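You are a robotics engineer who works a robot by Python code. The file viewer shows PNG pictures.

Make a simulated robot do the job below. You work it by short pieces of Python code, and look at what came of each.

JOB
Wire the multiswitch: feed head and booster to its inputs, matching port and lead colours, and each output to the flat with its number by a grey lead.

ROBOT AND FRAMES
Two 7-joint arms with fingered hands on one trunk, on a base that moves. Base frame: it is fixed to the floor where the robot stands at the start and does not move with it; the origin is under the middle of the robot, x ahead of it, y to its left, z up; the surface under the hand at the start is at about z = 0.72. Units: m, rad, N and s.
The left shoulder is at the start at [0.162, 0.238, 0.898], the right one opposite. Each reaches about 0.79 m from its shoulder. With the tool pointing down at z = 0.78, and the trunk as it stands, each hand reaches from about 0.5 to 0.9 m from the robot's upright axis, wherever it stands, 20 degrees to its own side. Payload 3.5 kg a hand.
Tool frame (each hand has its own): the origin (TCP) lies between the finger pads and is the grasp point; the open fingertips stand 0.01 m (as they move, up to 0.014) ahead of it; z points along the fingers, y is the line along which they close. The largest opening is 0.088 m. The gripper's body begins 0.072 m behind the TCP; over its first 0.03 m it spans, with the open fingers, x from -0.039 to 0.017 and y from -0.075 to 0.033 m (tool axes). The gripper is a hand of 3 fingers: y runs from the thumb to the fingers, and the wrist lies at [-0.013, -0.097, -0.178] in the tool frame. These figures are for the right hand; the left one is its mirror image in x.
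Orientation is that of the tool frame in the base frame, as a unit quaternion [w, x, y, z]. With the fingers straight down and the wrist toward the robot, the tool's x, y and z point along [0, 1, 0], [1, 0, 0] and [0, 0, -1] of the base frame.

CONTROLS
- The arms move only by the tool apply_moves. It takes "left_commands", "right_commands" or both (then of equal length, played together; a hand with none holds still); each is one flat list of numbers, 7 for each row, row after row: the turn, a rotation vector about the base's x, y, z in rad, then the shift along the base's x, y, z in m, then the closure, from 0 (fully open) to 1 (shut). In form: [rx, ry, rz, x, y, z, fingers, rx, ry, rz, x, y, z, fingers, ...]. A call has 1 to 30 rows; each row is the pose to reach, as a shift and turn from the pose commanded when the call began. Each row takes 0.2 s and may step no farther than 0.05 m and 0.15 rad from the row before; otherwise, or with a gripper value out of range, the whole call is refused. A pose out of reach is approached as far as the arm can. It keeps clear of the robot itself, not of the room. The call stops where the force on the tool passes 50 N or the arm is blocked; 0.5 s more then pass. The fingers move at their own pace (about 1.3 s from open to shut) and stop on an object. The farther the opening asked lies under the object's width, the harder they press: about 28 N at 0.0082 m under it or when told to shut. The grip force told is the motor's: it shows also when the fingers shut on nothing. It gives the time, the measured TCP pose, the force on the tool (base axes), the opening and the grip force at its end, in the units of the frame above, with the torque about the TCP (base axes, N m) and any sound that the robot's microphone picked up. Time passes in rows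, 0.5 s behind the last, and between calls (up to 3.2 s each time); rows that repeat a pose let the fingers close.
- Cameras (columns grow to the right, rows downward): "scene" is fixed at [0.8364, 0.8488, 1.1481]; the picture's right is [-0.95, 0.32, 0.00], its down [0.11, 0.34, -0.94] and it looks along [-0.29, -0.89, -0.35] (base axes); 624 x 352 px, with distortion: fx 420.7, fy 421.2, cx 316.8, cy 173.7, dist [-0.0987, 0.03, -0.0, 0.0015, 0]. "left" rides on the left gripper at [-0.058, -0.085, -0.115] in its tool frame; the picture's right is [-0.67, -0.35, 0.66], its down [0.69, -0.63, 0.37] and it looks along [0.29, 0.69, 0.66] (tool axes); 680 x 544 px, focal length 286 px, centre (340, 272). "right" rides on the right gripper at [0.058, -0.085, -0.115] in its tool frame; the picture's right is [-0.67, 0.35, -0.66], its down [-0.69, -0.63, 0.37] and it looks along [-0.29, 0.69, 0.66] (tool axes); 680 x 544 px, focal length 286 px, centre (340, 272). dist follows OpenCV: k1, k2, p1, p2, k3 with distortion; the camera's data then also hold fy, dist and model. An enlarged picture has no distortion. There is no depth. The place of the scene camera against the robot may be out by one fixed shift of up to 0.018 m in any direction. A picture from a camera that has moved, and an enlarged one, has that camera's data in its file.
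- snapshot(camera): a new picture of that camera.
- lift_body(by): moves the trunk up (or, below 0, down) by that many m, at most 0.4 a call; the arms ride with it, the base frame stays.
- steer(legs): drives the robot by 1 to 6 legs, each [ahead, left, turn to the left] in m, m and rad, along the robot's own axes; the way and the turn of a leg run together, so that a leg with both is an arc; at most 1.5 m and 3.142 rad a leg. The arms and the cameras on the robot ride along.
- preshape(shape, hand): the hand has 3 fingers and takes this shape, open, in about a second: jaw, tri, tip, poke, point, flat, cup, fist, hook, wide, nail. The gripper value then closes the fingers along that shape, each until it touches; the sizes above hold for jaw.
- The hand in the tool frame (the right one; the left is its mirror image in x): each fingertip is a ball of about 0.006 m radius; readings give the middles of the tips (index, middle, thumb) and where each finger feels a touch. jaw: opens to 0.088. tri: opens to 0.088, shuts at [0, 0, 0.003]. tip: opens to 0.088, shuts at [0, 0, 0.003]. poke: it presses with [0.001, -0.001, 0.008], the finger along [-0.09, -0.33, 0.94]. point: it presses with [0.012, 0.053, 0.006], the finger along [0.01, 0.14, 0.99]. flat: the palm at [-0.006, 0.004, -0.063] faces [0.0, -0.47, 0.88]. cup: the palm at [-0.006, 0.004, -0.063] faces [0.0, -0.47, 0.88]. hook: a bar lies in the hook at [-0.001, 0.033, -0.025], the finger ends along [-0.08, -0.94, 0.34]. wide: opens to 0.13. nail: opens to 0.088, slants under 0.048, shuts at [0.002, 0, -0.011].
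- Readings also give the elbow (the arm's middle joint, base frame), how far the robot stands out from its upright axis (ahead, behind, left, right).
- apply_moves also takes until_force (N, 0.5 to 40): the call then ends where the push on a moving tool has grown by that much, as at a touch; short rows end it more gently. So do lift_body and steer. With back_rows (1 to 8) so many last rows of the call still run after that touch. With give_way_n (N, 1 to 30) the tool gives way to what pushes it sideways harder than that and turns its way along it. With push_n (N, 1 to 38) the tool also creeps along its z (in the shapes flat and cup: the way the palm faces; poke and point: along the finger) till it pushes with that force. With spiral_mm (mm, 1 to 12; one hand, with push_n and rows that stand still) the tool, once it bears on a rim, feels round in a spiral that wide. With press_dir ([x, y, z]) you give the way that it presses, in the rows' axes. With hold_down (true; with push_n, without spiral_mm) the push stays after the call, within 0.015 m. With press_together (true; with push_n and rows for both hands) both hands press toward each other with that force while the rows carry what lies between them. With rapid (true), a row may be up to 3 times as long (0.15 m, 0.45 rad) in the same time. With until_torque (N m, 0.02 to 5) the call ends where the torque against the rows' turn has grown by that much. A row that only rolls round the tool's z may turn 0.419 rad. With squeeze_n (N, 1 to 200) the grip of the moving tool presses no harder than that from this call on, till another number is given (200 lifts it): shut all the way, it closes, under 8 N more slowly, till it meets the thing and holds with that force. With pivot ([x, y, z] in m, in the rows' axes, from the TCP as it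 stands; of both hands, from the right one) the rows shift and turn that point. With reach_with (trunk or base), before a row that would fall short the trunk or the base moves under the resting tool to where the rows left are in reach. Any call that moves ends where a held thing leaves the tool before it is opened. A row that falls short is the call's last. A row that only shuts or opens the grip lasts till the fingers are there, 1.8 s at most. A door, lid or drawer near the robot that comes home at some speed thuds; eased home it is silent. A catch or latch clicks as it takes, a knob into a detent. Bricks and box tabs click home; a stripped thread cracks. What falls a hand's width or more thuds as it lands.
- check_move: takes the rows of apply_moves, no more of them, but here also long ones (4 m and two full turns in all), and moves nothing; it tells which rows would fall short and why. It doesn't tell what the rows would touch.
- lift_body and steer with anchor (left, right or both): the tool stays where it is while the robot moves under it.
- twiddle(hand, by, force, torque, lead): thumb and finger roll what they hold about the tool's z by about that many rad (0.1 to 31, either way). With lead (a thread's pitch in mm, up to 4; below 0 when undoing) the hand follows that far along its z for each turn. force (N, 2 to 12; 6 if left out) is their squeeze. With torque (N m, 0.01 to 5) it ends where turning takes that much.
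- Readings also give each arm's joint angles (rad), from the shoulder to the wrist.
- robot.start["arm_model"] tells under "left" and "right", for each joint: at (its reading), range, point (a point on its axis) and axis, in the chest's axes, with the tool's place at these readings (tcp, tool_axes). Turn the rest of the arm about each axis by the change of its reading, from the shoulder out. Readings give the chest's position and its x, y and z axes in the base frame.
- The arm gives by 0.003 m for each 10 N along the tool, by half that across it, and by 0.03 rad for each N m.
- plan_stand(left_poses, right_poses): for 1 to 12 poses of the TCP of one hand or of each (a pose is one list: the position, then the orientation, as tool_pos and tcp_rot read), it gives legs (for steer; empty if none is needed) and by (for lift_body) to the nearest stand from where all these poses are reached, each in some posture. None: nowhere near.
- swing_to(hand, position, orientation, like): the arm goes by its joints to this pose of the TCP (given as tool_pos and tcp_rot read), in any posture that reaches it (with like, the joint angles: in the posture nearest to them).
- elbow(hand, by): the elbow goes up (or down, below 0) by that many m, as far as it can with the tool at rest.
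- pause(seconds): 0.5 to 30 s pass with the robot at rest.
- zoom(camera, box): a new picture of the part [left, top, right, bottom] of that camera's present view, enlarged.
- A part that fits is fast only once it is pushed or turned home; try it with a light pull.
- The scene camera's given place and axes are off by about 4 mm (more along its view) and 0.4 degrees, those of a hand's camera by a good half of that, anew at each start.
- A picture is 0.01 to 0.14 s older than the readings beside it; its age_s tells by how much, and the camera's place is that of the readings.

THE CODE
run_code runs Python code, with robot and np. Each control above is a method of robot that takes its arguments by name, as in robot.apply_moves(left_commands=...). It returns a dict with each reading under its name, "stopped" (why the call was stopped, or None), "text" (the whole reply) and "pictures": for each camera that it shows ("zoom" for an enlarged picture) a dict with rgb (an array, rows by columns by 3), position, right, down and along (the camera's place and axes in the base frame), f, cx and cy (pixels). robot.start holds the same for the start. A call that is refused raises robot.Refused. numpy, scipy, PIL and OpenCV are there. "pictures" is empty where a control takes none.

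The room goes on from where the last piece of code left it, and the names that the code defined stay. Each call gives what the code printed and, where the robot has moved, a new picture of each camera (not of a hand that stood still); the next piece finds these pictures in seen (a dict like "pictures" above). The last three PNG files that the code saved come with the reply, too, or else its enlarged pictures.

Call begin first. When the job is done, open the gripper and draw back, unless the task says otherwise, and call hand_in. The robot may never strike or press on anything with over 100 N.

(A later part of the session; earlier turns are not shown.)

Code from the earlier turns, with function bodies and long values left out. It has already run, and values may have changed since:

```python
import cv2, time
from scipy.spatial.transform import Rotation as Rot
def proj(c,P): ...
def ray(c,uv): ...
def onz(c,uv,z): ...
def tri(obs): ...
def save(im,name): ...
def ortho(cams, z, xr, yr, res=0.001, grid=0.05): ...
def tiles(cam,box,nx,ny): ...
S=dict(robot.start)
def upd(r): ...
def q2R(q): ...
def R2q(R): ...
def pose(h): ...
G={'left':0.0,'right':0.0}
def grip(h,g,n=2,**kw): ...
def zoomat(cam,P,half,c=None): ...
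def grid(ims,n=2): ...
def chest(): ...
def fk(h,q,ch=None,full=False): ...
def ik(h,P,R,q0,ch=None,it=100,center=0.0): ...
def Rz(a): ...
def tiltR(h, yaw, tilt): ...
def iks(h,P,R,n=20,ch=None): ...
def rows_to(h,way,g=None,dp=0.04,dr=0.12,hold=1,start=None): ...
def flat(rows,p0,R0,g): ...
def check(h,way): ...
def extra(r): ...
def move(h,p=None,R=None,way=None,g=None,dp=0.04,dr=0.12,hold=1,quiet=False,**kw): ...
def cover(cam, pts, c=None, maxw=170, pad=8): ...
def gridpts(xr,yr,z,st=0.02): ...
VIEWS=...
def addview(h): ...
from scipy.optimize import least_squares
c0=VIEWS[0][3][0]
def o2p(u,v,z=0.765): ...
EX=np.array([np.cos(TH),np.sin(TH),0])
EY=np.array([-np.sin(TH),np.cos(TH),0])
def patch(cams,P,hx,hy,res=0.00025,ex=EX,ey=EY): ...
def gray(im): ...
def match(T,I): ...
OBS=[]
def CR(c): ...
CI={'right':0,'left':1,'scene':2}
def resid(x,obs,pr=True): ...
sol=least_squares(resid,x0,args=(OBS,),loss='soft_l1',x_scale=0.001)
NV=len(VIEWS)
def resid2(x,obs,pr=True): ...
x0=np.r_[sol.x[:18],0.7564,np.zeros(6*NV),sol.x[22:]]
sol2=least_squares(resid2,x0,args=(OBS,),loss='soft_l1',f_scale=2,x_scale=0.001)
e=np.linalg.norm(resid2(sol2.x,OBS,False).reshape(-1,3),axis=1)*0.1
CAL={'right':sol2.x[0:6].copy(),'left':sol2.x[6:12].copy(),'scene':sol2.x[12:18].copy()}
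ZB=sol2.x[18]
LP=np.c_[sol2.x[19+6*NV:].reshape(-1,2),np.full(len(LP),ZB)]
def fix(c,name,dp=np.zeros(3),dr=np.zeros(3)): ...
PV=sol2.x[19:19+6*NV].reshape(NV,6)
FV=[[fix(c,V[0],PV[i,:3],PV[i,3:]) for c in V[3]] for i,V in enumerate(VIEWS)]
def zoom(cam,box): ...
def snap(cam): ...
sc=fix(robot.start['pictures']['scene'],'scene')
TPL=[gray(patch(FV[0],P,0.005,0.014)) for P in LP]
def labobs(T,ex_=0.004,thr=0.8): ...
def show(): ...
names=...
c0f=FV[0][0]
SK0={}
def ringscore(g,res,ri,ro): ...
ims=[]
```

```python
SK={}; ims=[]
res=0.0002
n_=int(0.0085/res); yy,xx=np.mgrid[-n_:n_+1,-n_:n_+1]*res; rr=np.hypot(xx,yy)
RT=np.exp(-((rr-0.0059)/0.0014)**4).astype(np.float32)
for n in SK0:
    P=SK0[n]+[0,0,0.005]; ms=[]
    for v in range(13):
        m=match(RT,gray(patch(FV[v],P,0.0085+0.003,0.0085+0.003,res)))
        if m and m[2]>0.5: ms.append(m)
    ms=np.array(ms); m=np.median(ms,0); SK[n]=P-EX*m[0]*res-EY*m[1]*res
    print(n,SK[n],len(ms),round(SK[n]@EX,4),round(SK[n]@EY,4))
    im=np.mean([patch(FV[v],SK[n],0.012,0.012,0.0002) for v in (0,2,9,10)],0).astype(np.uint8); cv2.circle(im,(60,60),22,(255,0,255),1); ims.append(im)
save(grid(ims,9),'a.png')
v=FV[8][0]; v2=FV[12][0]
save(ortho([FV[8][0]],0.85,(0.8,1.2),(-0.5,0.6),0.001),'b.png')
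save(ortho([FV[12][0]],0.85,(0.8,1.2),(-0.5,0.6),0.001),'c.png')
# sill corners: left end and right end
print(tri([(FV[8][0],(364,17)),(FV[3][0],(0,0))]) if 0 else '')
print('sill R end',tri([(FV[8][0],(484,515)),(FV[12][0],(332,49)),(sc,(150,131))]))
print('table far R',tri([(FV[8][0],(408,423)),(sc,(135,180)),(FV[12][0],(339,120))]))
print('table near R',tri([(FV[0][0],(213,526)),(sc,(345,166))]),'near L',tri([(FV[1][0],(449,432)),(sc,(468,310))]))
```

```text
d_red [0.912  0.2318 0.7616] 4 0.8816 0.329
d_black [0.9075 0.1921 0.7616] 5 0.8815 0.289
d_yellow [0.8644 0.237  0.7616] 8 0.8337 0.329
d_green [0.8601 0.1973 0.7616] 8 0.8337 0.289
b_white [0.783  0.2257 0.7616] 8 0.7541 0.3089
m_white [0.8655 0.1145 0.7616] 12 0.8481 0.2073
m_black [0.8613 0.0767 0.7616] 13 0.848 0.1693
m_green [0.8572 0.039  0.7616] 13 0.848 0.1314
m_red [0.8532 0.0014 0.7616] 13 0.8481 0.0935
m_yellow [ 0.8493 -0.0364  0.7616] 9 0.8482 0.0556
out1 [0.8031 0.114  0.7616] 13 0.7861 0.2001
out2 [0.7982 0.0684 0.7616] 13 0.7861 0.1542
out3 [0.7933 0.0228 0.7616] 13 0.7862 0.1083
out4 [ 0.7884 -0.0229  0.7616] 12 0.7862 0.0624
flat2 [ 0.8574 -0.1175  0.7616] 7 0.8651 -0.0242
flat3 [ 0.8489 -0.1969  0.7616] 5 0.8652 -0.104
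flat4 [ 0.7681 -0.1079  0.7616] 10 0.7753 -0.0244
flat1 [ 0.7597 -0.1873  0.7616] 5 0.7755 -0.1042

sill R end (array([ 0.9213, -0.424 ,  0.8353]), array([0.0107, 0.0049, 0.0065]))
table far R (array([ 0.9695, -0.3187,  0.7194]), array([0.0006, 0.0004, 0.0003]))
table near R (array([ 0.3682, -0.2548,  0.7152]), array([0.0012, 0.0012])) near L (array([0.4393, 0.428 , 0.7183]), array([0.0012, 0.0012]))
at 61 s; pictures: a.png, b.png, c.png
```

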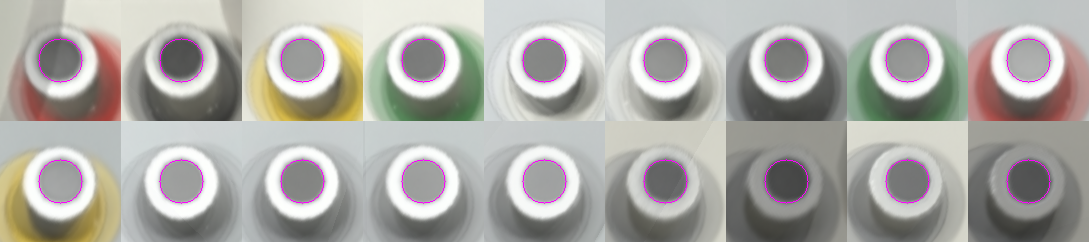

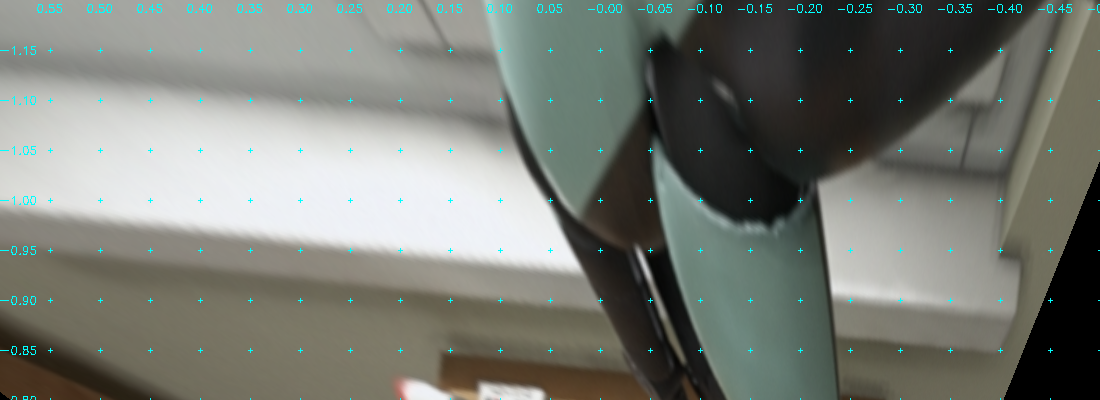

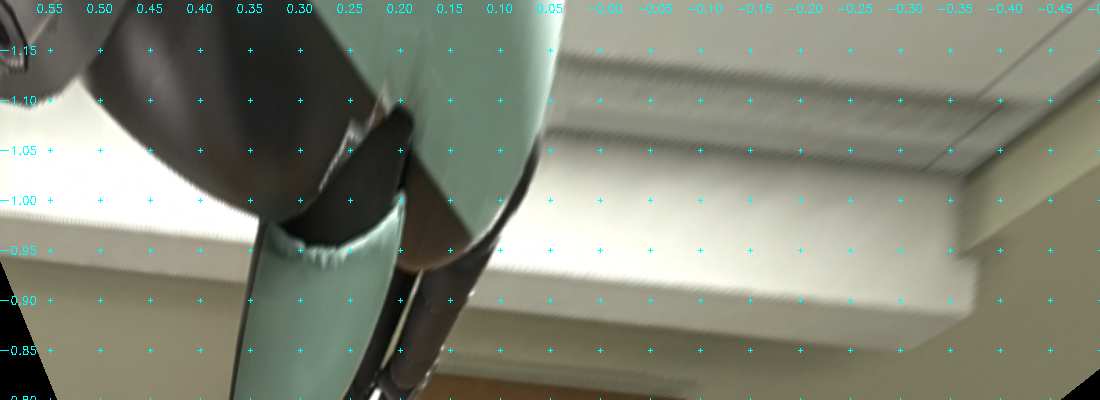

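```python
ZT=0.7185
def W(u,v,z): return EX*u+EY*v+np.array([0,0,z])
def UV(P): return np.array([P@EX,P@EY,P[2]])
def TR_(h,yaw,tilt): return tiltR(h,yaw-6.2,tilt)
print(check('right',[([0.5,-0.2,0.95],tiltR('right',0,-20)),([0.45,-0.2,0.9],tiltR('right',0,-40))]))
r=move('right',way=[([0.5,-0.2,0.95],tiltR('right',-10,-20))])
save(zoom('scene',[340,150,624,352])['rgb'],'a.png')
```

```text
right hand would fall short: row 3, 4, 5, 6 (row 3: joint 5 at its end (1 is at the shoulder); short by 0.004 m and 0.017 rad; another posture of the arm reaches the last pose; with reach_with the robot looks for a place from which the rows are in reach)
right fingertips at the last pose, as now bent (base frame): [[0.449, -0.151, 0.899], [0.482, -0.203, 0.926], [0.45, -0.25, 0.9]]
right at [ 0.5248 -0.1852  0.9499] err 0.0289 9.0deg F [-0.3, 0.8, -0.2] w 0.0854 q [ 1.7   1.2  -0.36  1.67  2.86 -2.19  0.71]  right hand out of reach, approached as far as the arm can: row 7 (row 7: joint 5 at its end (1 is at the shoulder); short by 0.009 m and 0.052 rad)
at 63 s; pictures: scene, right, a.png
```

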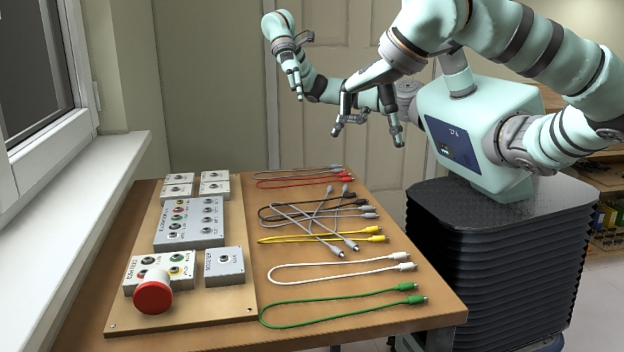

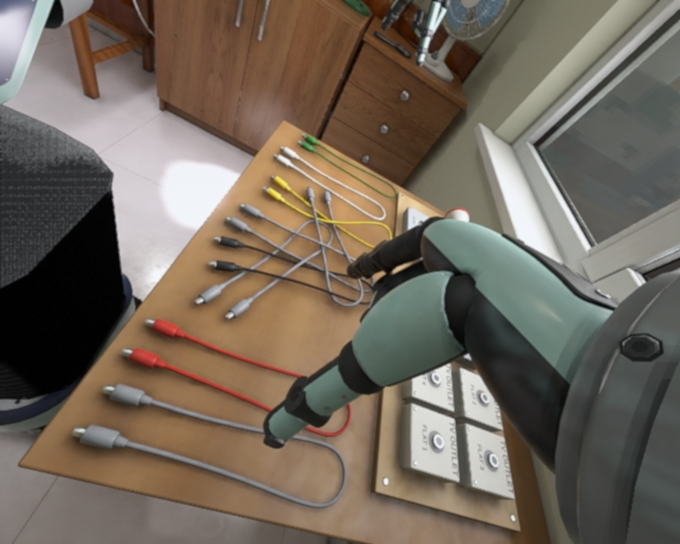

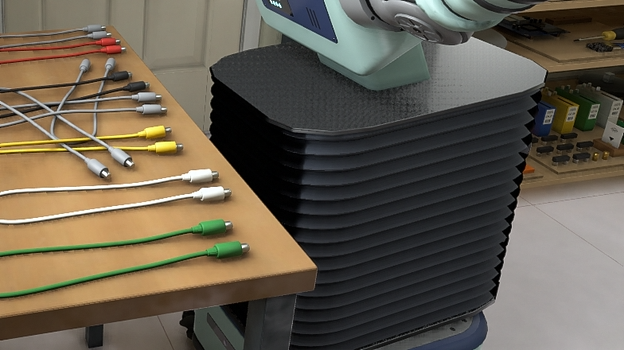

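```python
def base_uv():
    x,y,hd=S['robot x, y, heading']; return np.array([x,y,0])@EX,np.array([x,y,0])@EY,np.degrees(hd)+6.2
def drive(u,v,hd=0,**kw):
    x,y,h0=S['robot x, y, heading']; d=W(u,v,0)-[x,y,0]; a=Rz(np.degrees(h0)).T@d
    r=upd(robot.steer(legs=[[float(a[0]),float(a[1]),float(np.radians(hd-6.2)-h0)]],**kw)); print('base',np.round(base_uv(),3),r['stopped'] or '',extra(r)); return r
r=upd(robot.steer(legs=[[0,0,-0.107]])); print(base_uv(),r['stopped'])
drive(0.0,0.13); drive(0.07,0.13)
print(S['chest position'],S['stands out'])
save(zoom('scene',[340,150,624,352])['rgb'],'a.png')
```

```text
(np.float64(-0.0022693786985187427), np.float64(-0.0022583003172096877), np.float64(0.35583048966560327)) None
base [ 0.005  0.131 -0.389]  
base [0.069 0.135 0.012]  
[0.1964, 0.1112, 0.9156] [0.621, 0.265, 0.546, 0.515]
at 68 s; pictures: scene, right, left, a.png
```

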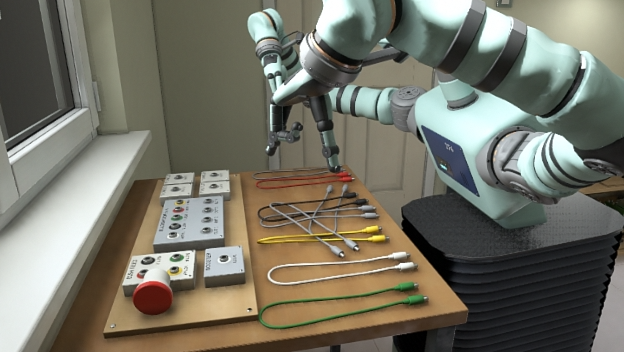

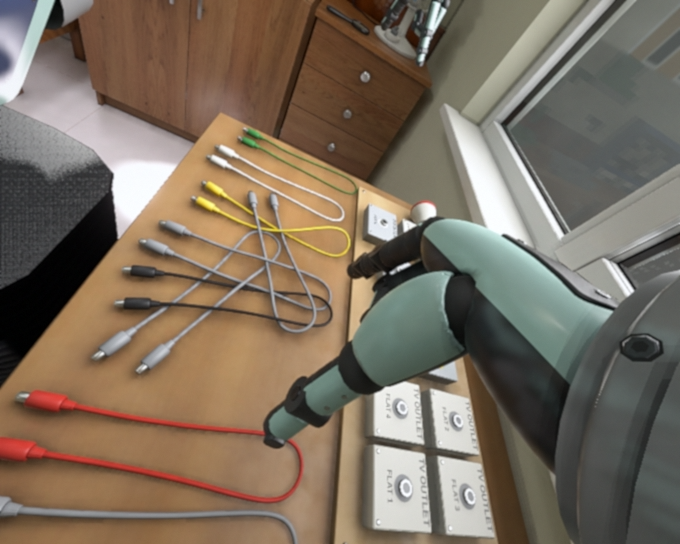

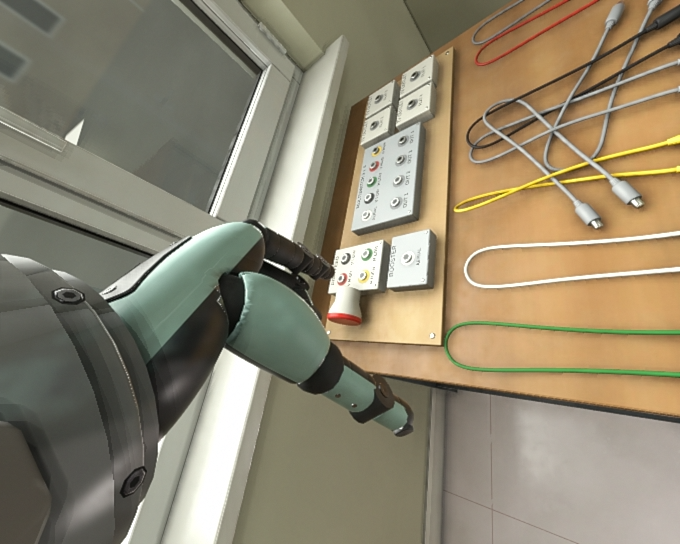

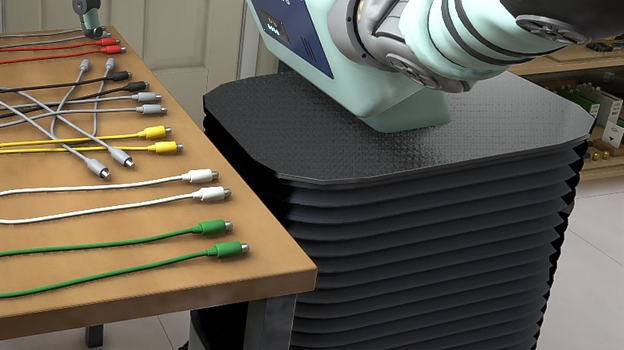

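```python
def mirror_q(q): return q
def best_post(h,P,R,n=30):
    o=iks(h,P,R,n)
    for x in sorted(o,key=lambda x:-x[1])[:5]: print('   ',x[0].round(2),round(x[1],2),UV(x[2]).round(2))
for h,nm,P,R in (('right','pick',W(0.43,-0.1,0.73),TR_('right',0,-50)),('right','pick',W(0.46,0.25,0.73),TR_('right',0,-50)),('right','ins',W(0.848,0.09,0.785),TR_('right',0,40)),('right','ins',W(0.848,0.207,0.785),TR_('right',0,40)),('right','ins',W(0.865,-0.1,0.785),TR_('right',0,40)),
                 ('left','pick',W(0.43,-0.08,0.73),TR_('left',0,-50)),('left','pick',W(0.47,0.41,0.73),TR_('left',0,-50)),('left','ins',W(0.882,0.329,0.785),TR_('left',0,40))):
    print(h,nm,UV(P)); best_post(h,P,R)
```

```text
right pick [ 0.43 -0.1   0.73]
    [ 1.13  1.55 -0.82  2.04 -1.17  1.75  1.98] 0.47 [ 0.36 -0.38  0.89]
    [ 1.55  1.62 -1.35  2.06 -1.02  1.62  1.89] 0.46 [ 0.37 -0.37  0.94]
    [-0.94  2.26  1.03  1.9  -0.8   1.57  1.69] 0.22 [ 0.38 -0.34  0.99]
    [ 2.46 -0.    2.47  2.04  0.08  2.4  -0.34] 0.09 [0.51 0.03 0.99]
    [-0.44  2.54  0.34  1.93 -2.68 -1.49 -0.93] 0.03 [ 0.41 -0.28  1.05]
right pick [0.46 0.25 0.73]
    [ 2.2   0.56 -1.83  1.61 -0.36  0.94  2.26] 0.74 [ 0.54 -0.1   0.96]
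    [ 1.42  0.31 -0.75  1.6   2.33 -1.72  0.63] 0.54 [ 0.49 -0.09  0.74]
    [ 2.48  0.42 -2.21  1.6  -2.37 -1.02 -0.82] 0.35 [ 0.52 -0.04  1.03]
    [ 1.36  0.23 -0.65  1.59 -2.04  1.87  2.67] 0.33 [ 0.48 -0.08  0.72]
right ins [0.848 0.09  0.785]
    [ 1.7   0.72 -0.78  1.25  1.61 -1.12 -0.73] 1.12 [ 0.53 -0.18  0.86]
    [ 1.55  0.45 -0.27  1.24  1.36 -1.48 -0.77] 0.85 [ 0.52 -0.13  0.8 ]
    [ 1.76  0.77 -0.9   1.25 -2.03  1.03  1.85] 0.83 [ 0.53 -0.19  0.87]
    [ 2.21  0.87 -1.75  1.26 -1.2   0.5   1.88] 0.76 [ 0.53 -0.19  0.98]
    [ 2.39  0.81 -2.11  1.25 -0.55  0.35  1.53] 0.46 [ 0.52 -0.16  1.02]
right ins [0.848 0.207 0.785]
    [ 1.98  0.51 -1.18  1.    1.66 -0.86 -0.65] 0.92 [ 0.55 -0.1   0.91]
    [ 1.9   0.47 -0.99  1.   -2.12  0.98  1.97] 0.74 [ 0.54 -0.09  0.89]
    [ 1.74  0.27 -0.47  0.99  1.23 -1.28 -0.71] 0.67 [ 0.53 -0.06  0.83]
    [ 2.4   0.49 -2.09  1.   -0.67  0.37  1.8 ] 0.47 [ 0.53 -0.07  1.01]
    [ 1.69 -0.01  0.08  0.99  0.86 -1.5  -0.89] 0.39 [0.51 0.   0.81]
right ins [ 0.865 -0.1    0.785]
    [ 1.46  0.66  0.04  1.12  1.62 -1.7  -1.07] 1.06 [ 0.5  -0.21  0.8 ]
    [ 1.55  0.98 -0.58  1.12 -1.86  1.26  1.28] 1.01 [ 0.49 -0.27  0.86]
    [ 2.02  1.18 -1.58  1.14 -0.92  0.8   1.17] 0.95 [ 0.49 -0.28  0.96]
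    [ 1.74  0.15  1.04  1.13  0.86 -2.21 -1.32] 0.55 [ 0.53 -0.06  0.82]
    [1.97 0.07 1.5  1.14 2.03 2.15 0.03] 0.47 [ 0.53 -0.03  0.88]
left pick [ 0.43 -0.08  0.73]
    [ 2.33  0.25 -1.91  1.4  -0.07  0.88  2.18] 0.64 [0.52 0.26 0.97]
    [ 1.53  0.07 -0.84  1.39  2.19 -1.59  0.59] 0.47 [0.49 0.28 0.75]
    [ 2.5   0.16 -2.14  1.39 -2.3  -0.98 -0.73] 0.43 [0.5  0.23 1.01]
    [ 1.5   0.04 -0.79  1.38 -1.98  1.65  2.77] 0.23 [0.48 0.27 0.75]
left pick [0.47 0.41 0.73]
    [ 1.08  1.48 -0.71  1.8  -1.36  2.06  1.76] 0.71 [0.36 0.64 0.88]
    [ 1.59  1.6  -1.39  1.82 -1.11  1.87  1.66] 0.69 [0.38 0.63 0.94]
    [-0.7   2.4   0.64  1.66 -0.71  1.76  1.35] 0.17 [0.4  0.58 1.01]
    [ 2.39  0.16  2.43  1.8  -1.26 -2.47 -1.55] 0.13 [0.53 0.28 0.99]
    [ 0.8   1.02 -0.05  1.78 -2.83 -2.82  0.94] 0.03 [0.36 0.6  0.75]
left ins [0.882 0.329 0.785]
    [ 1.9   1.04 -1.3   1.03 -1.23  0.9   1.28] 1.0 [0.5  0.51 0.93]
    [ 1.65  0.9  -0.67  1.02 -1.85  1.21  1.29] 0.99 [0.51 0.5  0.87]
    [ 1.55  0.69 -0.2   1.02  1.67 -1.51 -1.11] 0.98 [0.51 0.47 0.82]
    [ 1.69  0.94 -0.8   1.02  2.04 -1.14 -1.21] 0.82 [0.51 0.51 0.88]
    [ 1.59  0.36  0.44  1.02  1.23 -1.89 -1.16] 0.76 [0.52 0.39 0.8 ]
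at 68 s; pictures: none, as the robot has not moved
```

```python
QL=[1.9,1.3,-1.5,1.7,-1.0,1.3,1.6]
def swing(h,P,R,like=QL,go=True):
    q,e=ik(h,P,R,like,center=0.3); q0=np.array(S[h+'_joint angles'])
    path=np.array([UV(fk(h,q0+(q-q0)*t)[0]) for t in np.linspace(0,1,9)])
    print(h,q.round(2),round(e,4)); 
    if not go: print(path.round(2)); return
    r=upd(robot.swing_to(hand=h,position=[float(x) for x in P],orientation=R2q(R),like=[float(x) for x in q]))
    print(UV(pose(h)[0]),np.round(S[h+'_joint angles'],2),r['stopped'],extra(r))
swing('right',W(0.58,-0.08,1.0),TR_('right',0,0),go=False)
swing('left',W(0.58,0.36,1.0),TR_('left',0,0),go=False)
```

```text
right [ 2.25  1.51 -1.06  1.65 -1.36  1.94  1.86] 0.0
[[ 0.59 -0.05  0.95]
 [ 0.66 -0.02  0.99]
 [ 0.74 -0.02  1.06]
 [ 0.77 -0.02  1.16]
 [ 0.72 -0.01  1.24]
 [ 0.65  0.03  1.24]
 [ 0.6   0.04  1.16]
 [ 0.59  0.    1.06]
 [ 0.58 -0.08  1.  ]]
left [ 2.24  1.53 -1.06  1.62 -1.37  1.98  1.79] 0.0
[[0.64 0.46 0.99]
 [0.7  0.53 1.04]
 [0.73 0.6  1.12]
 [0.73 0.61 1.2 ]
 [0.71 0.56 1.23]
 [0.68 0.47 1.21]
 [0.64 0.38 1.14]
 [0.61 0.34 1.05]
 [0.58 0.36 1.  ]]
at 68 s; pictures: none, as the robot has not moved
```

```python
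swing('right',W(0.58,-0.08,1.0),TR_('right',0,0))
swing('left',W(0.58,0.36,1.0),TR_('left',0,0))
```

```text
right [ 2.25  1.51 -1.06  1.65 -1.36  1.94  1.86] 0.0
[ 0.5791 -0.0795  0.999 ] [ 2.31  1.53 -1.14  1.66 -1.32  1.92  1.85] None 
left [ 2.24  1.53 -1.07  1.62 -1.38  1.99  1.79] 0.0
[0.5797 0.3598 0.9992] [ 2.22  1.53 -1.02  1.64 -1.38  2.    1.81] None
at 77 s; pictures: scene, right, left
```

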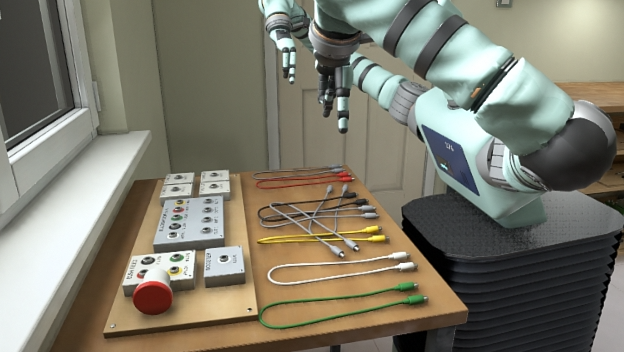

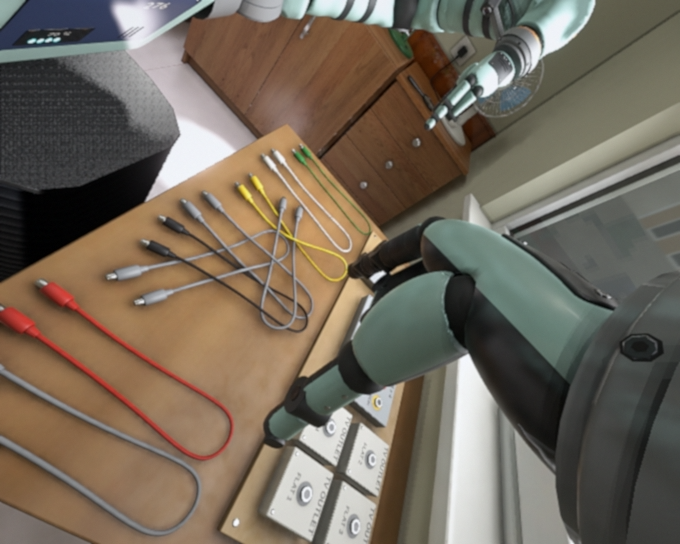

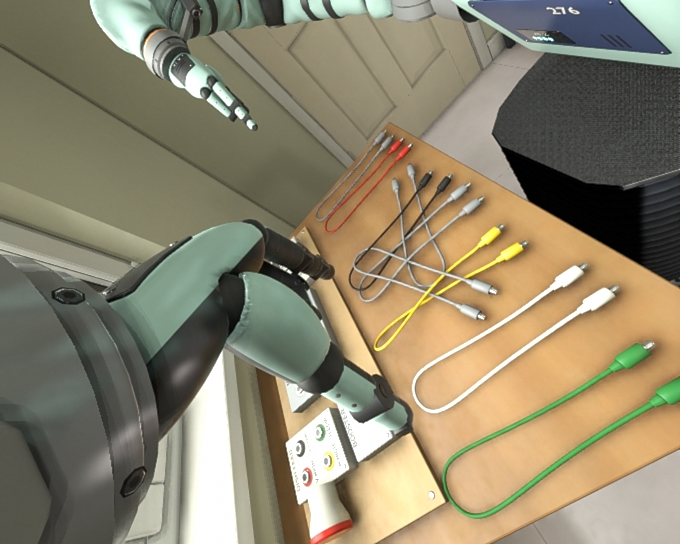

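```python
def top(cams,z,ur,vr,res=0.0008,gr=0.05):
    out=patch(cams,W((ur[0]+ur[1])/2,(vr[0]+vr[1])/2,z),(ur[1]-ur[0])/2,(vr[1]-vr[0])/2,res).copy()
    if gr:
        fmt='%.2f'
        for u in np.arange(np.ceil(ur[0]/gr-1e-6)*gr,ur[1],gr):
            r=int(round((ur[1]-u)/res)); cv2.putText(out,fmt%u,(2,r+4),0,0.38,(0,255,255),1)
            for v in np.arange(np.ceil(vr[0]/gr-1e-6)*gr,vr[1],gr):
                q=int(round((vr[1]-v)/res)); cv2.drawMarker(out,(q,r),(0,255,255),cv2.MARKER_CROSS,5,1)
        for v in np.arange(np.ceil(vr[0]/gr-1e-6)*gr,vr[1],gr):
            q=int(round((vr[1]-v)/res)); cv2.putText(out,fmt%v,(q-14,12),0,0.38,(0,255,255),1)
    return out
def uvpts(ur,vr,z,st=0.02): return [W(u,v,z) for u in np.linspace(ur[0],ur[1],int((ur[1]-ur[0])/st)+2) for v in np.linspace(vr[0],vr[1],int((vr[1]-vr[0])/st)+2)]
def topview(cam,z,ur,vr,res=0.0008,gr=0.05,maxw=None):
    if maxw is None: maxw=150 if cam=='scene' else 220
    T=cover(cam,uvpts(ur,vr,z),maxw=maxw); return top(T,z,ur,vr,res,gr),T
r=move('right',W(0.47,-0.08,0.83),TR_('right',0,-45))
ims=[]
for cam in ('right','left','scene'):
    im,T=topview(cam,0.7255,(0.40,0.48),(-0.2,-0.05),0.00025,0.01,maxw=114); ims.append(im)
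save(grid(ims,2),'a.png')
```

```text
right at [ 0.4611 -0.1297  0.8294] err 0.0026 0.6deg F [-0.1, 0.4, -0.3] w 0.0855 q [ 1.84  1.61 -1.29  1.98 -0.98  1.79  2.  ]
at 79 s; pictures: scene, right, a.png
```

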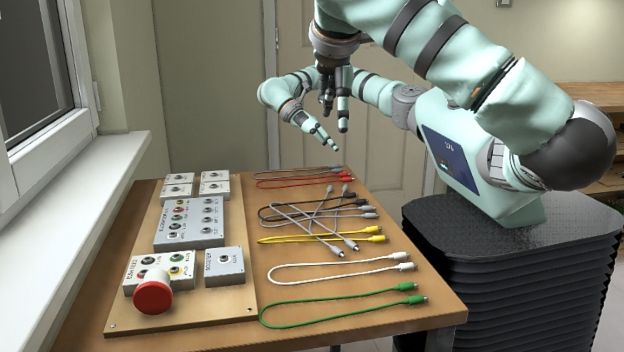

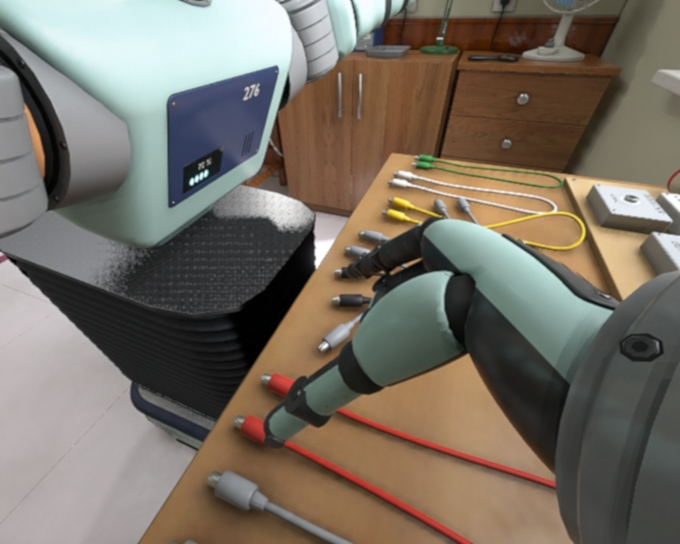

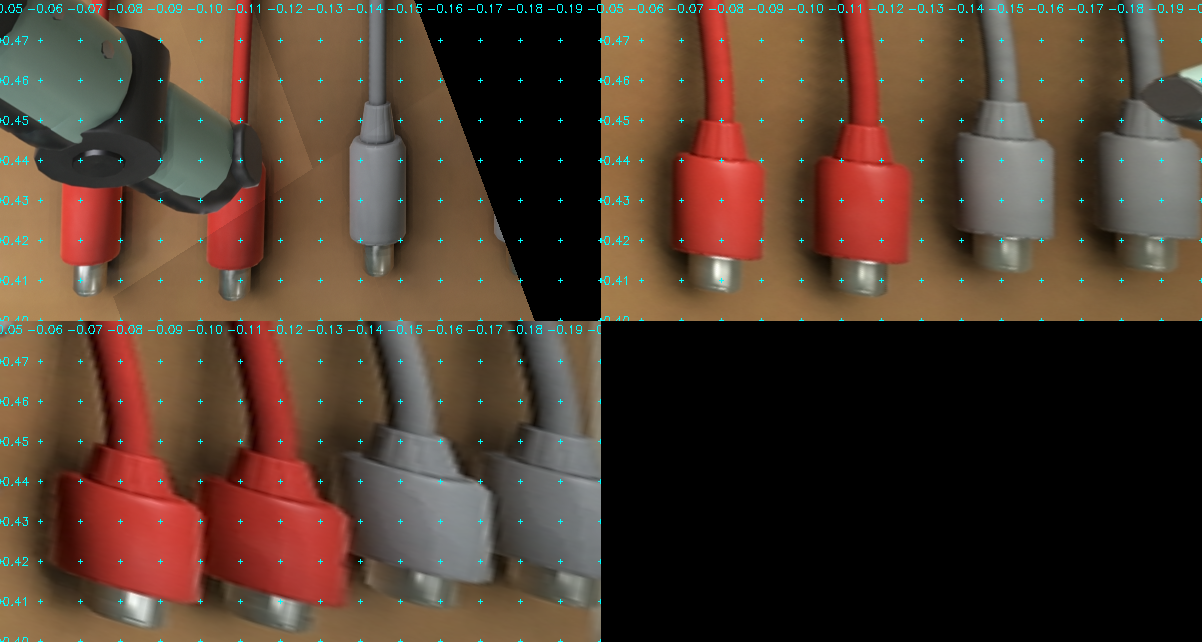

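```python
from scipy.ndimage import map_coordinates
PM=dict(rt=0.0038,s1=0.0085,rb=0.007,s2=0.0345,rk=0.0043,rk2=0.003,s3=0.043)
def unit(v): v=np.asarray(v,float); return v/np.linalg.norm(v)
def plug_samples(c,C,d):
    # C centre of body, d direction toward pin. returns 3D pts, 3D tangents, weights
    m=PM; mid=(m['s1']+m['s2'])/2; P=[];T=[];Wt=[]
    ax=lambda s: C+d*(mid-s)
    w=c['position']-C; wp=w-d*(w@d); D=np.linalg.norm(wp); e1=wp/D; e2=np.cross(d,e1)
    def side(sa,sb,ra,rb,n,wt):
        for t in np.linspace(0,1,n):
            r=ra+(rb-ra)*t; a=np.arccos(r/D)
            for sg in(1,-1):
                nrm=e1*np.cos(a)+sg*e2*np.sin(a); P.append(ax(sa+(sb-sa)*t)+r*nrm); T.append(unit(-d*(sb-sa)+nrm*(rb-ra))); Wt.append(wt)
    def ring(s,r,a0,a1,n,wt):
        for a in np.radians(np.linspace(a0,a1,n)):
            P.append(ax(s)+r*(e1*np.cos(a)+e2*np.sin(a))); T.append(-e1*np.sin(a)+e2*np.cos(a)); Wt.append(wt)
    ct=(w@d)/D  # >0: camera sees the pin end
    side(m['s1']+0.002,m['s2']-0.002,m['rb'],m['rb'],14,1)
    h1=max(0,-ct)*np.sqrt(m['rb']**2-m['rt']**2); h2=max(0,ct)*np.sqrt(m['rb']**2-m['rk']**2)
    if m['s1']-h1-0.001>0.002: side(0.0015,m['s1']-h1-0.001,m['rt'],m['rt'],4,1)
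    if m['s2']+h2+0.001<m['s3']-0.002:
        sa=m['s2']+h2+0.001; side(sa,m['s3']-0.001,m['rk']+(m['rk2']-m['rk'])*(sa-m['s2'])/(m['s3']-m['s2']),m['rk2'],4,0.7)
    if ct<0.1:
        ring(m['s1']+0.0002,m['rb']-0.0004,-70,70,11,1)
        if m['s1']+ct*(m['rb']-m['rt'])>0.001: ring(0.0002,m['rt']-0.0004,-55,55,5,1)
        ring(m['s2']-0.0003,m['rb']-0.0004,105,135,3,0.7); ring(m['s2']-0.0003,m['rb']-0.0004,-135,-105,3,0.7)
    else:
        ring(m['s2']-0.0003,m['rb']-0.0004,-70,-35,4,1); ring(m['s2']-0.0003,m['rb']-0.0004,35,70,4,1)
        ring(0.0002,m['rt']-0.0004,125,235,5,1)
        ring(m['s1']+0.0002,m['rb']-0.0004,105,135,3,1); ring(m['s1']+0.0002,m['rb']-0.0004,-135,-105,3,1)
    return np.array(P),np.array(T),np.array(Wt)
def perp(d):
    a=unit(np.cross(d,[0,0,1.]) if abs(d[2])<0.9 else np.cross(d,[1.,0,0])); return a,np.cross(d,a)
def edge_prof(c,P,T,Rmm,sig):
    uv=proj(c,P); t=proj(c,P+T*1e-4)-uv; t/=np.linalg.norm(t,axis=1)[:,None]; n=np.c_[-t[:,1],t[:,0]]
    ppm=c['f']/((P.mean(0)-c['position'])@c['along'])*0.001
    key='_b%.2f'%sig
    if key not in c: c[key]=cv2.GaussianBlur(cv2.cvtColor(c['rgb'],cv2.COLOR_RGB2LAB).astype(np.float32)*np.float32([0.6,1.5,1.5]),(0,0),max(0.8,sig*ppm))
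    o=np.linspace(-Rmm,Rmm,41)*ppm; Q=(uv[:,None]+o[None,:,None]*n[:,None]-0.5).astype(np.float32); st=max(0.7,sig*ppm)
    A=cv2.remap(c[key],(Q[...,0]+st*n[:,None,0]).astype(np.float32),(Q[...,1]+st*n[:,None,1]).astype(np.float32),cv2.INTER_LINEAR,borderMode=cv2.BORDER_REPLICATE)
    B=cv2.remap(c[key],(Q[...,0]-st*n[:,None,0]).astype(np.float32),(Q[...,1]-st*n[:,None,1]).astype(np.float32),cv2.INTER_LINEAR,borderMode=cv2.BORDER_REPLICATE)
    return uv,n,o,np.linalg.norm(A-B,axis=2),ppm
def occl(c,P,balls):
    ok=np.ones(len(P),bool)
    for b,r in balls:
        v=P-c['position']; L=np.linalg.norm(v,axis=1); v=v/L[:,None]; t=v@(b-c['position'])
        ok&=~((np.linalg.norm(np.cross(b-c['position'],v),axis=1)<r)&(t<L+0.002))
    return ok
def fitplug(cams,C,d,Rs=(3,2,1.5,1,0.7,0.5,0.5),sp=(0.004,0.004,0.004),sd=0.2,balls=(),free2=True):
    C0=np.array(C,float); d0=unit(d); C=C0.copy(); d=d0.copy(); sh=np.zeros((len(cams),2)); sp=np.array(sp)
    for Rmm in Rs:
        obs=[]
        for i,c in enumerate(cams):
            Ci=C+c['right']*sh[i,0]+c['down']*sh[i,1]
            P,T,w=plug_samples(c,Ci,d); uv,n,o,g,ppm=edge_prof(c,P,T,Rmm,0.12 if Rmm<1.2 else 0.25)
            gw=g*np.exp(-0.5*(o/ppm/Rmm/0.9)**2); j=gw.argmax(1); gm=g[np.arange(len(j)),j]
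            hh,ww=c['rgb'].shape[:2]
            w=w*np.clip(gm/12,0,1)*((j>0)&(j<40))*occl(c,P,balls)*((uv[:,0]>2)&(uv[:,0]<ww-2)&(uv[:,1]>2)&(uv[:,1]<hh-2))
            obs.append((P-Ci,uv+o[j][:,None]*n,n,w,ppm))
        a,b=perp(d)
        def f(x,pr=True):
            Rr=Rot.from_rotvec(a*x[3]+b*x[4]).as_matrix(); s=x[5:].reshape(-1,2); out=[]
            for i,(c,(Pl,tg,n,w,ppm)) in enumerate(zip(cams,obs)):
                e=((proj(c,C+x[:3]+c['right']*s[i,0]+c['down']*s[i,1]+Pl@Rr.T)-tg)*n).sum(1)/ppm
                if not pr: out.append(((np.abs(e)<0.25)&(w>0.3)).sum()/max(1,(w>0).sum())); continue
                k=0.25*Rmm; out.append(np.sqrt(w)*np.sign(e)*k*np.sqrt(np.log1p((e/k)**2))/0.3)
            if not pr: return out
            return np.r_[np.concatenate(out),(C+x[:3]-C0)/sp,np.cross(Rr@d,d0)/sd,(s/np.array([1e-5]+[0.0008]*(len(cams)-1))[:,None]).ravel()]
        x=least_squares(f,np.r_[np.zeros(5),sh.ravel()],x_scale=np.r_[[1e-3]*3,0.05,0.05,[1e-3]*sh.size]).x
        q=f(x,False); C=C+x[:3]; d=Rot.from_rotvec(a*x[3]+b*x[4]).apply(d); sh=x[5:].reshape(-1,2)
    return dict(C=C,d=d,sh=sh,q=np.round(q,2),cams=cams)
def showfit(F,size=340,half=0.032,marks=()):
    ims=[]
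    for c,s in zip(F['cams'],F['sh']):
        Ci=F['C']+c['right']*s[0]+c['down']*s[1]
        P,T,w=plug_samples(c,Ci,F['d']); uv=proj(c,P); u0=proj(c,Ci); hp=half*c['f']/((Ci-c['position'])@c['along']); k=size/2/hp
        M=np.array([[k,0,size/2-k*(u0[0]-0.5)],[0,k,size/2-k*(u0[1]-0.5)]]); im=cv2.warpAffine(c['rgb'],M,(size,size),flags=cv2.INTER_LINEAR)
        for p in (uv-u0)*k+size/2: cv2.circle(im,(int(round(p[0])),int(round(p[1]))),1,(0,255,255),-1)
        for m_ in marks:
            p=(proj(c,m_)-u0)*k+size/2; cv2.drawMarker(im,(int(round(p[0])),int(round(p[1]))),(255,0,255),cv2.MARKER_CROSS,7,1)
        ims.append(im)
    return np.hstack(ims)
def zoomP(cam,P,half=0.04,c=None):
    if c is None: c=sc if cam=='scene' else snap(cam)
    h,w=c['rgb'].shape[:2]; dep=(P-c['position'])@c['along']; uv=proj(c,P)
    if dep<0.02 or not(0<uv[0]<w and 0<uv[1]<h): return None
    return zoomat(cam,P,min(w/2,max(w/12,half*c['f']/dep*w/h)),c)
def dirv(yaw): return -(Rz(yaw)@EX)   # pin direction; yaw 0 = toward the robot
def yawof(d): return np.degrees(np.arctan2(-d@EY,-d@EX))
move('right',W(0.47,-0.11,0.83),TR_('right',0,-45))
ims=[]
for v in (-0.074,-0.110):
    C=W(0.428,v,0.729); F=fitplug([zoomP(k,C) for k in('right','left','scene')],C,dirv(0))
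    print(UV(F['C']),UV(F['d']),F['sh']*1000,F['q']); ims.append(showfit(F))
save(np.vstack(ims),'a.png')
```

```text
right at [ 0.4548 -0.1613  0.831 ] err 0.0017 0.3deg F [-0.1, 0.1, -0.1] w 0.0855 q [ 1.81  1.69 -1.3   1.96 -1.01  1.88  1.88]  
[ 0.4292 -0.0766  0.7275] [-0.9996  0.0295  0.0014] [[-0.0001 -0.    ]
 [-0.3715  0.6943]
 [ 0.3612 -0.1119]] [0.85 0.89 0.89]
[ 0.4281 -0.1125  0.7275] [-0.9995  0.0325  0.0023] [[-0.0001 -0.    ]
 [-0.4295  0.7297]
 [ 0.5852 -0.1092]] [0.66 0.86 0.88]
at 80 s; pictures: scene, right, a.png
```

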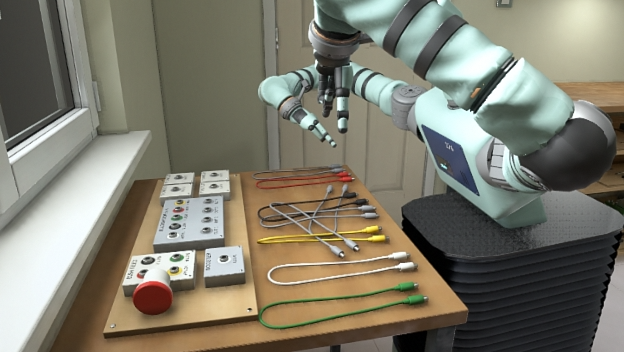

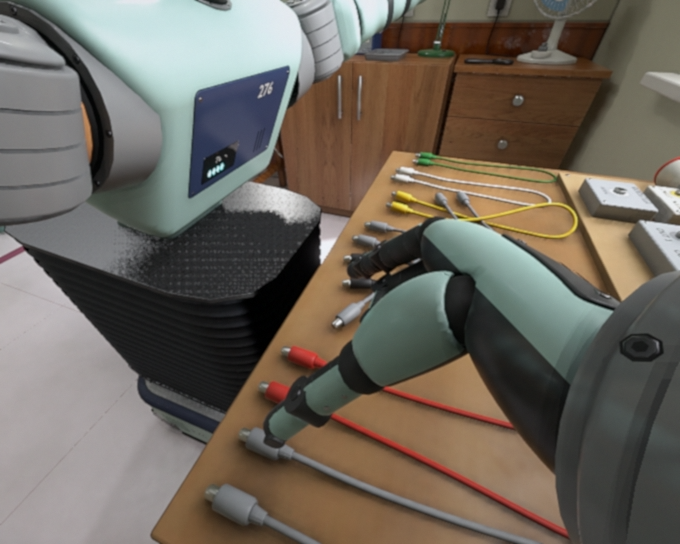

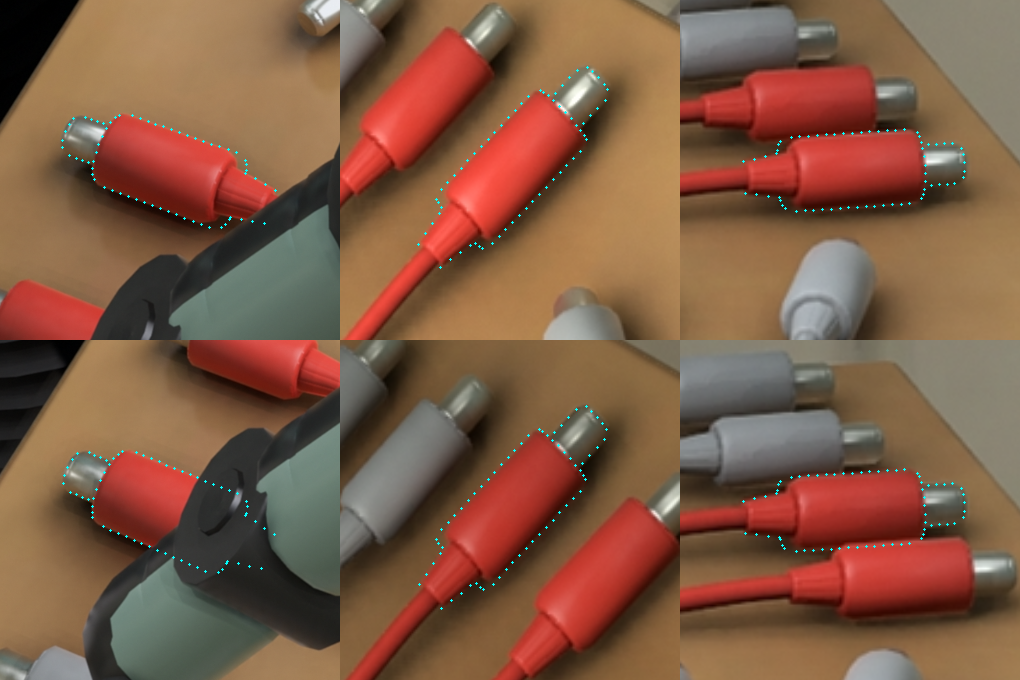

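```python
PM.update(s1=0.0083,s2=0.0335,s3=0.042,rk=0.0045,rk2=0.0033); SM=(PM['s1']+PM['s2'])/2; ZP=0.7275
MS={'right':[],'left':[]}
for V in VIEWS[:-1]:
    c=fix(V[3][0],V[0]); R=q2R(V[2]); MS[V[0]].append((R.T@(c['position']-V[1]),R.T@CR(c)))
def addmount(h,c):
    p,R=pose(h); MS[h].append((R.T@(c['position']-p),R.T@CR(c)))
def mount(h): return np.mean([m[0] for m in MS[h]],0),Rot.from_matrix([m[1] for m in MS[h]]).mean().as_matrix()
def toolc(h,c):
    mp,mR=mount(h); R=CR(c)@mR.T; R=Rot.from_matrix(R).as_matrix(); return c['position']-R@mp,R
print(mount('right')[0],mount('left')[0])
def rel(h,dp=(0,0,0),dr=(0,0,0),n=None,hold=1,g=None,step=0.02,**kw):
    if g is not None: G[h]=g
    dp=np.array(dp,float); dr=np.array(dr,float)
    if n is None: n=max(1,int(np.ceil(max(np.linalg.norm(dp)/step,np.linalg.norm(dr)/0.1))))
    rows=[]
    for i in list(range(1,n+1))+[n]*hold: rows+=[float(x) for x in np.r_[dr*i/n,dp*i/n,G[h]]]
    r=upd(robot.apply_moves(**{h+'_commands':rows},**kw)); return r
def st(h,r=None):
    p,R=pose(h); print(h,UV(p),'F',S[h+'_wrist_force'],'T',S[h+'_wrist_torque'],'w',S[h+'_gripper_width'],'ff',S[h+'_finger_force'],'tips',S[h+'_fingertips'][0],S[h+'_fingertips'][2],(r['stopped'] or '')+' '+extra(r) if r else '')
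def pinch(h):
    t=np.array(S[h+'_fingertips']); return (t[0]+t[2])/2
ALPHA=40
def pickR(h,d,al=None): return TR_(h,yawof(d),-(90-(al or ALPHA)))
h='right'; C=F['C']; d=F['d']; R=pickR(h,d); GP=C-d*0.002
r=move(h,GP-R@[0,0,0.003]+[0,0,0.03],R,g=0.75,hold=4); st(h,r)
cams=[zoomP(k,C) for k in('right','left','scene')]
F=fitplug(cams,C,d); print(UV(F['C']),UV(F['d']),F['sh']*1000,F['q'])
p,Rt=toolc(h,cams[0]); print('pinch',UV(p+Rt@pinch(h)))
save(showfit(F,400,0.045,marks=[p+Rt@t for t in np.array(S[h+'_fingertips'])[[0,2]]]),'a.png')
```

```text
[ 0.0591 -0.0818 -0.1132] [-0.0604 -0.0877 -0.1179]
right at [ 0.4158 -0.1578  0.7599] err 0.0022 0.3deg F [0.1, -0.4, 0.0] w 0.0196 q [ 1.64  1.71 -1.38  2.08 -0.98  1.69  1.87]  
right [ 0.4304 -0.112   0.7599] F [0.1, -0.4, 0.0] T [0.0, -0.01, 0.01] w 0.0196 ff 0.1 tips [0.001, 0.006, 0.0016] [0.001, -0.0105, 0.0012]  
[ 0.4278 -0.1122  0.7273] [-0.9885  0.1403  0.0561] [[ 0.0001  0.    ]
 [-0.178   0.16  ]
 [ 0.8944 -0.3454]] [0.33 0.97 0.94]
pinch [ 0.4303 -0.1134  0.7597]
at 82 s; pictures: scene, right, a.png
```

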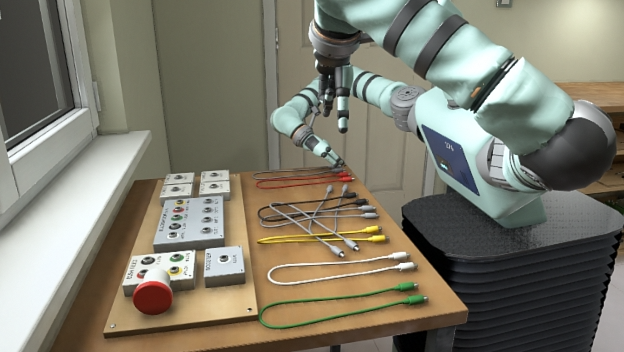

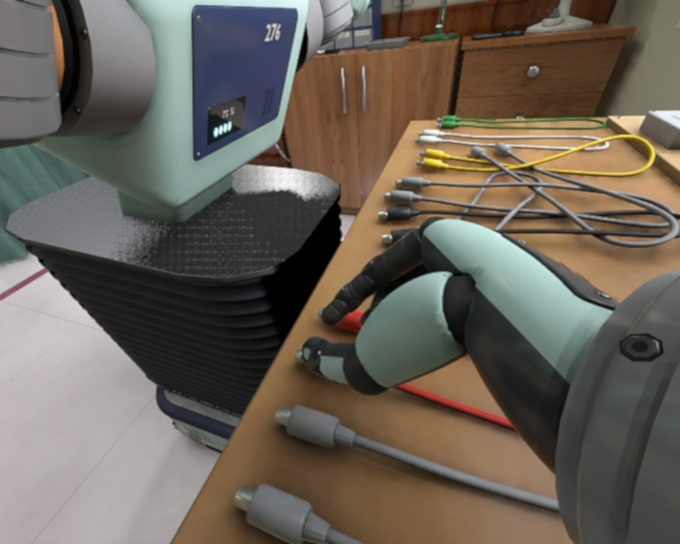

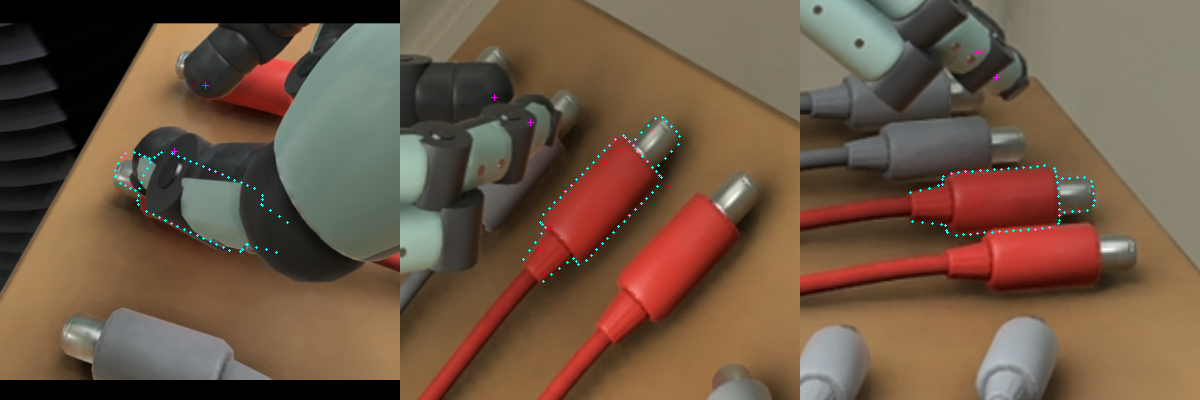

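```python
for i in range(2):
    r=upd(robot.pause(seconds=0.5)); st(h,r)
print(r['text'])
```

```text
right [ 0.4304 -0.112   0.7599] F [-0.2, 0.2, -0.5] T [0.01, -0.02, 0.02] w 0.0217 ff 0.1 tips [-0.0006, 0.0159, 0.0032] [-0.0004, -0.0174, 0.0019]  
right [ 0.4304 -0.112   0.7599] F [-0.3, -0.1, 0.6] T [0.02, 0.02, 0.03] w 0.0222 ff 0.0 tips [-0.0006, 0.0159, 0.0032] [-0.0004, -0.0174, 0.0019]  
clock: 82.8
left_tool_pos: [0.6151, 0.2947, 0.9994]
left_tcp_rot: [-0.001, 0.999, -0.052, -0.001]
left_wrist_force: [0.2, 0.4, 0.4]
left_mean force: [0.2, -0.25, 0.16]
left_wrist_torque: [0.02, 0.01, 0.0]
left_gripper_width: 0.0857
left_finger_force: 0.1
left_shape: tip
left_fingertips: [[-0.0002, 0.048, 0.0014], [0.0073, -0.003, -0.0387], [-0.0005, -0.0501, 0.0013]]
left_joint angles: [2.218, 1.534, -1.023, 1.635, -1.384, 1.993, 1.81]
left_elbow: [0.4574, 0.5556, 1.0241]
right_tool_pos: [0.4158, -0.1578, 0.7599]
right_tcp_rot: [-0.422, 0.061, 0.904, 0.029]
right_wrist_force: [-0.3, -0.1, 0.6]
right_mean force: [-0.06, -0.14, 0.37]
right_wrist_torque: [0.02, 0.02, 0.03]
right_gripper_width: 0.0222
right_finger_force: 0.0
right_shape: tip
right_fingertips: [[-0.0006, 0.0159, 0.0032], [-0.0082, -0.0024, -0.0392], [-0.0004, -0.0174, 0.0019]]
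right_joint angles: [1.637, 1.712, -1.375, 2.077, -0.983, 1.686, 1.871]
right_elbow: [0.3092, -0.4139, 0.96]
trunk travel left (down, up): [-0.025, 0.43]
robot x, y, heading: [0.0829, 0.1265, -0.108]
stands out: [0.578, 0.265, 0.536, 0.585]
chest position: [0.1949, 0.1101, 0.9155]
chest axes: [[0.8803, -0.0929, -0.4652], [0.105, 0.9945, 0.0001], [0.4626, -0.049, 0.8852]]
at 83 s; pictures: scene
```

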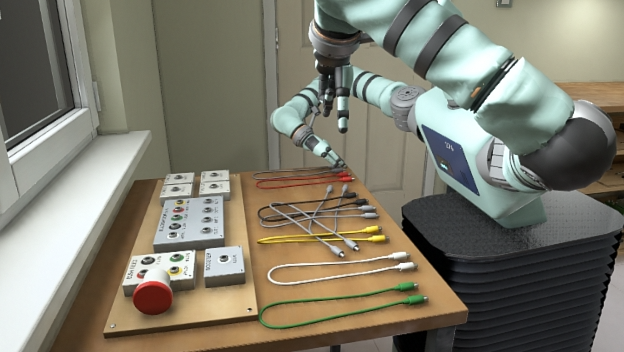

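```python
C=W(0.4281,-0.1125,0.7275); d=unit(W(-0.9995,0.0325,0))
r=rel(h,[0,0,-0.015]); st(h,r)
r=rel(h,[0,0,-0.02],n=10,until_force=2.5); st(h,r)
r=upd(robot.pause(seconds=0.5)); st(h,r); print([l for l in r['text'].split('\n') if 'touch' in l])
cams=[zoomP(k,C) for k in('right','left','scene')]
F=fitplug(cams,C,d); print(UV(F['C']),UV(F['d']),F['sh']*1000,F['q'])
p,Rt=toolc(h,cams[0]); print('pinch',UV(p+Rt@pinch(h)))
save(showfit(F,400,0.045,marks=[p+Rt@t for t in np.array(S[h+'_fingertips'])[[0,2]]]),'a.png')
```

```text
right [ 0.4318 -0.1117  0.745 ] F [-0.3, -0.7, -0.4] T [0.02, 0.02, -0.02] w 0.0222 ff 0.0 tips [-0.0006, 0.0159, 0.0032] [-0.0004, -0.0174, 0.0019]  
right [ 0.4324 -0.1119  0.729 ] F [0.4, 0.5, 2.7] T [-0.02, 0.04, -0.03] w 0.0229 ff 0.1 tips [-0.0006, 0.0159, 0.0032] [0.001, -0.0182, 0.002] stopped in row 10 (right hand): the force on the tool changed by as much as was asked; the commanded pose now lies on the row's line, as far along as the tool got stopped in row 10 (right hand): the force on the tool changed by as much as was asked; the commanded pose now lies on the row's line, as far along as the tool got
right [ 0.4322 -0.1119  0.7293] F [0.2, -0.7, 3.5] T [-0.01, 0.03, -0.02] w 0.0221 ff 0.0 tips [-0.0006, 0.0159, 0.0032] [0.0003, -0.0176, 0.0016]  
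['right_touch: [[-0.0052, 0.0164, 0.009], -, [-0.0038, -0.019, 0.0091]]']
[ 0.4287 -0.112   0.7269] [-0.9997  0.0249  0.0062] [[ 0.0003  0.0002]
 [-0.2672 -0.431 ]
 [ 1.3113 -0.9056]] [0.86 0.71 0.73]
pinch [ 0.4305 -0.113   0.726 ]
at 86 s; pictures: scene, right, a.png
```

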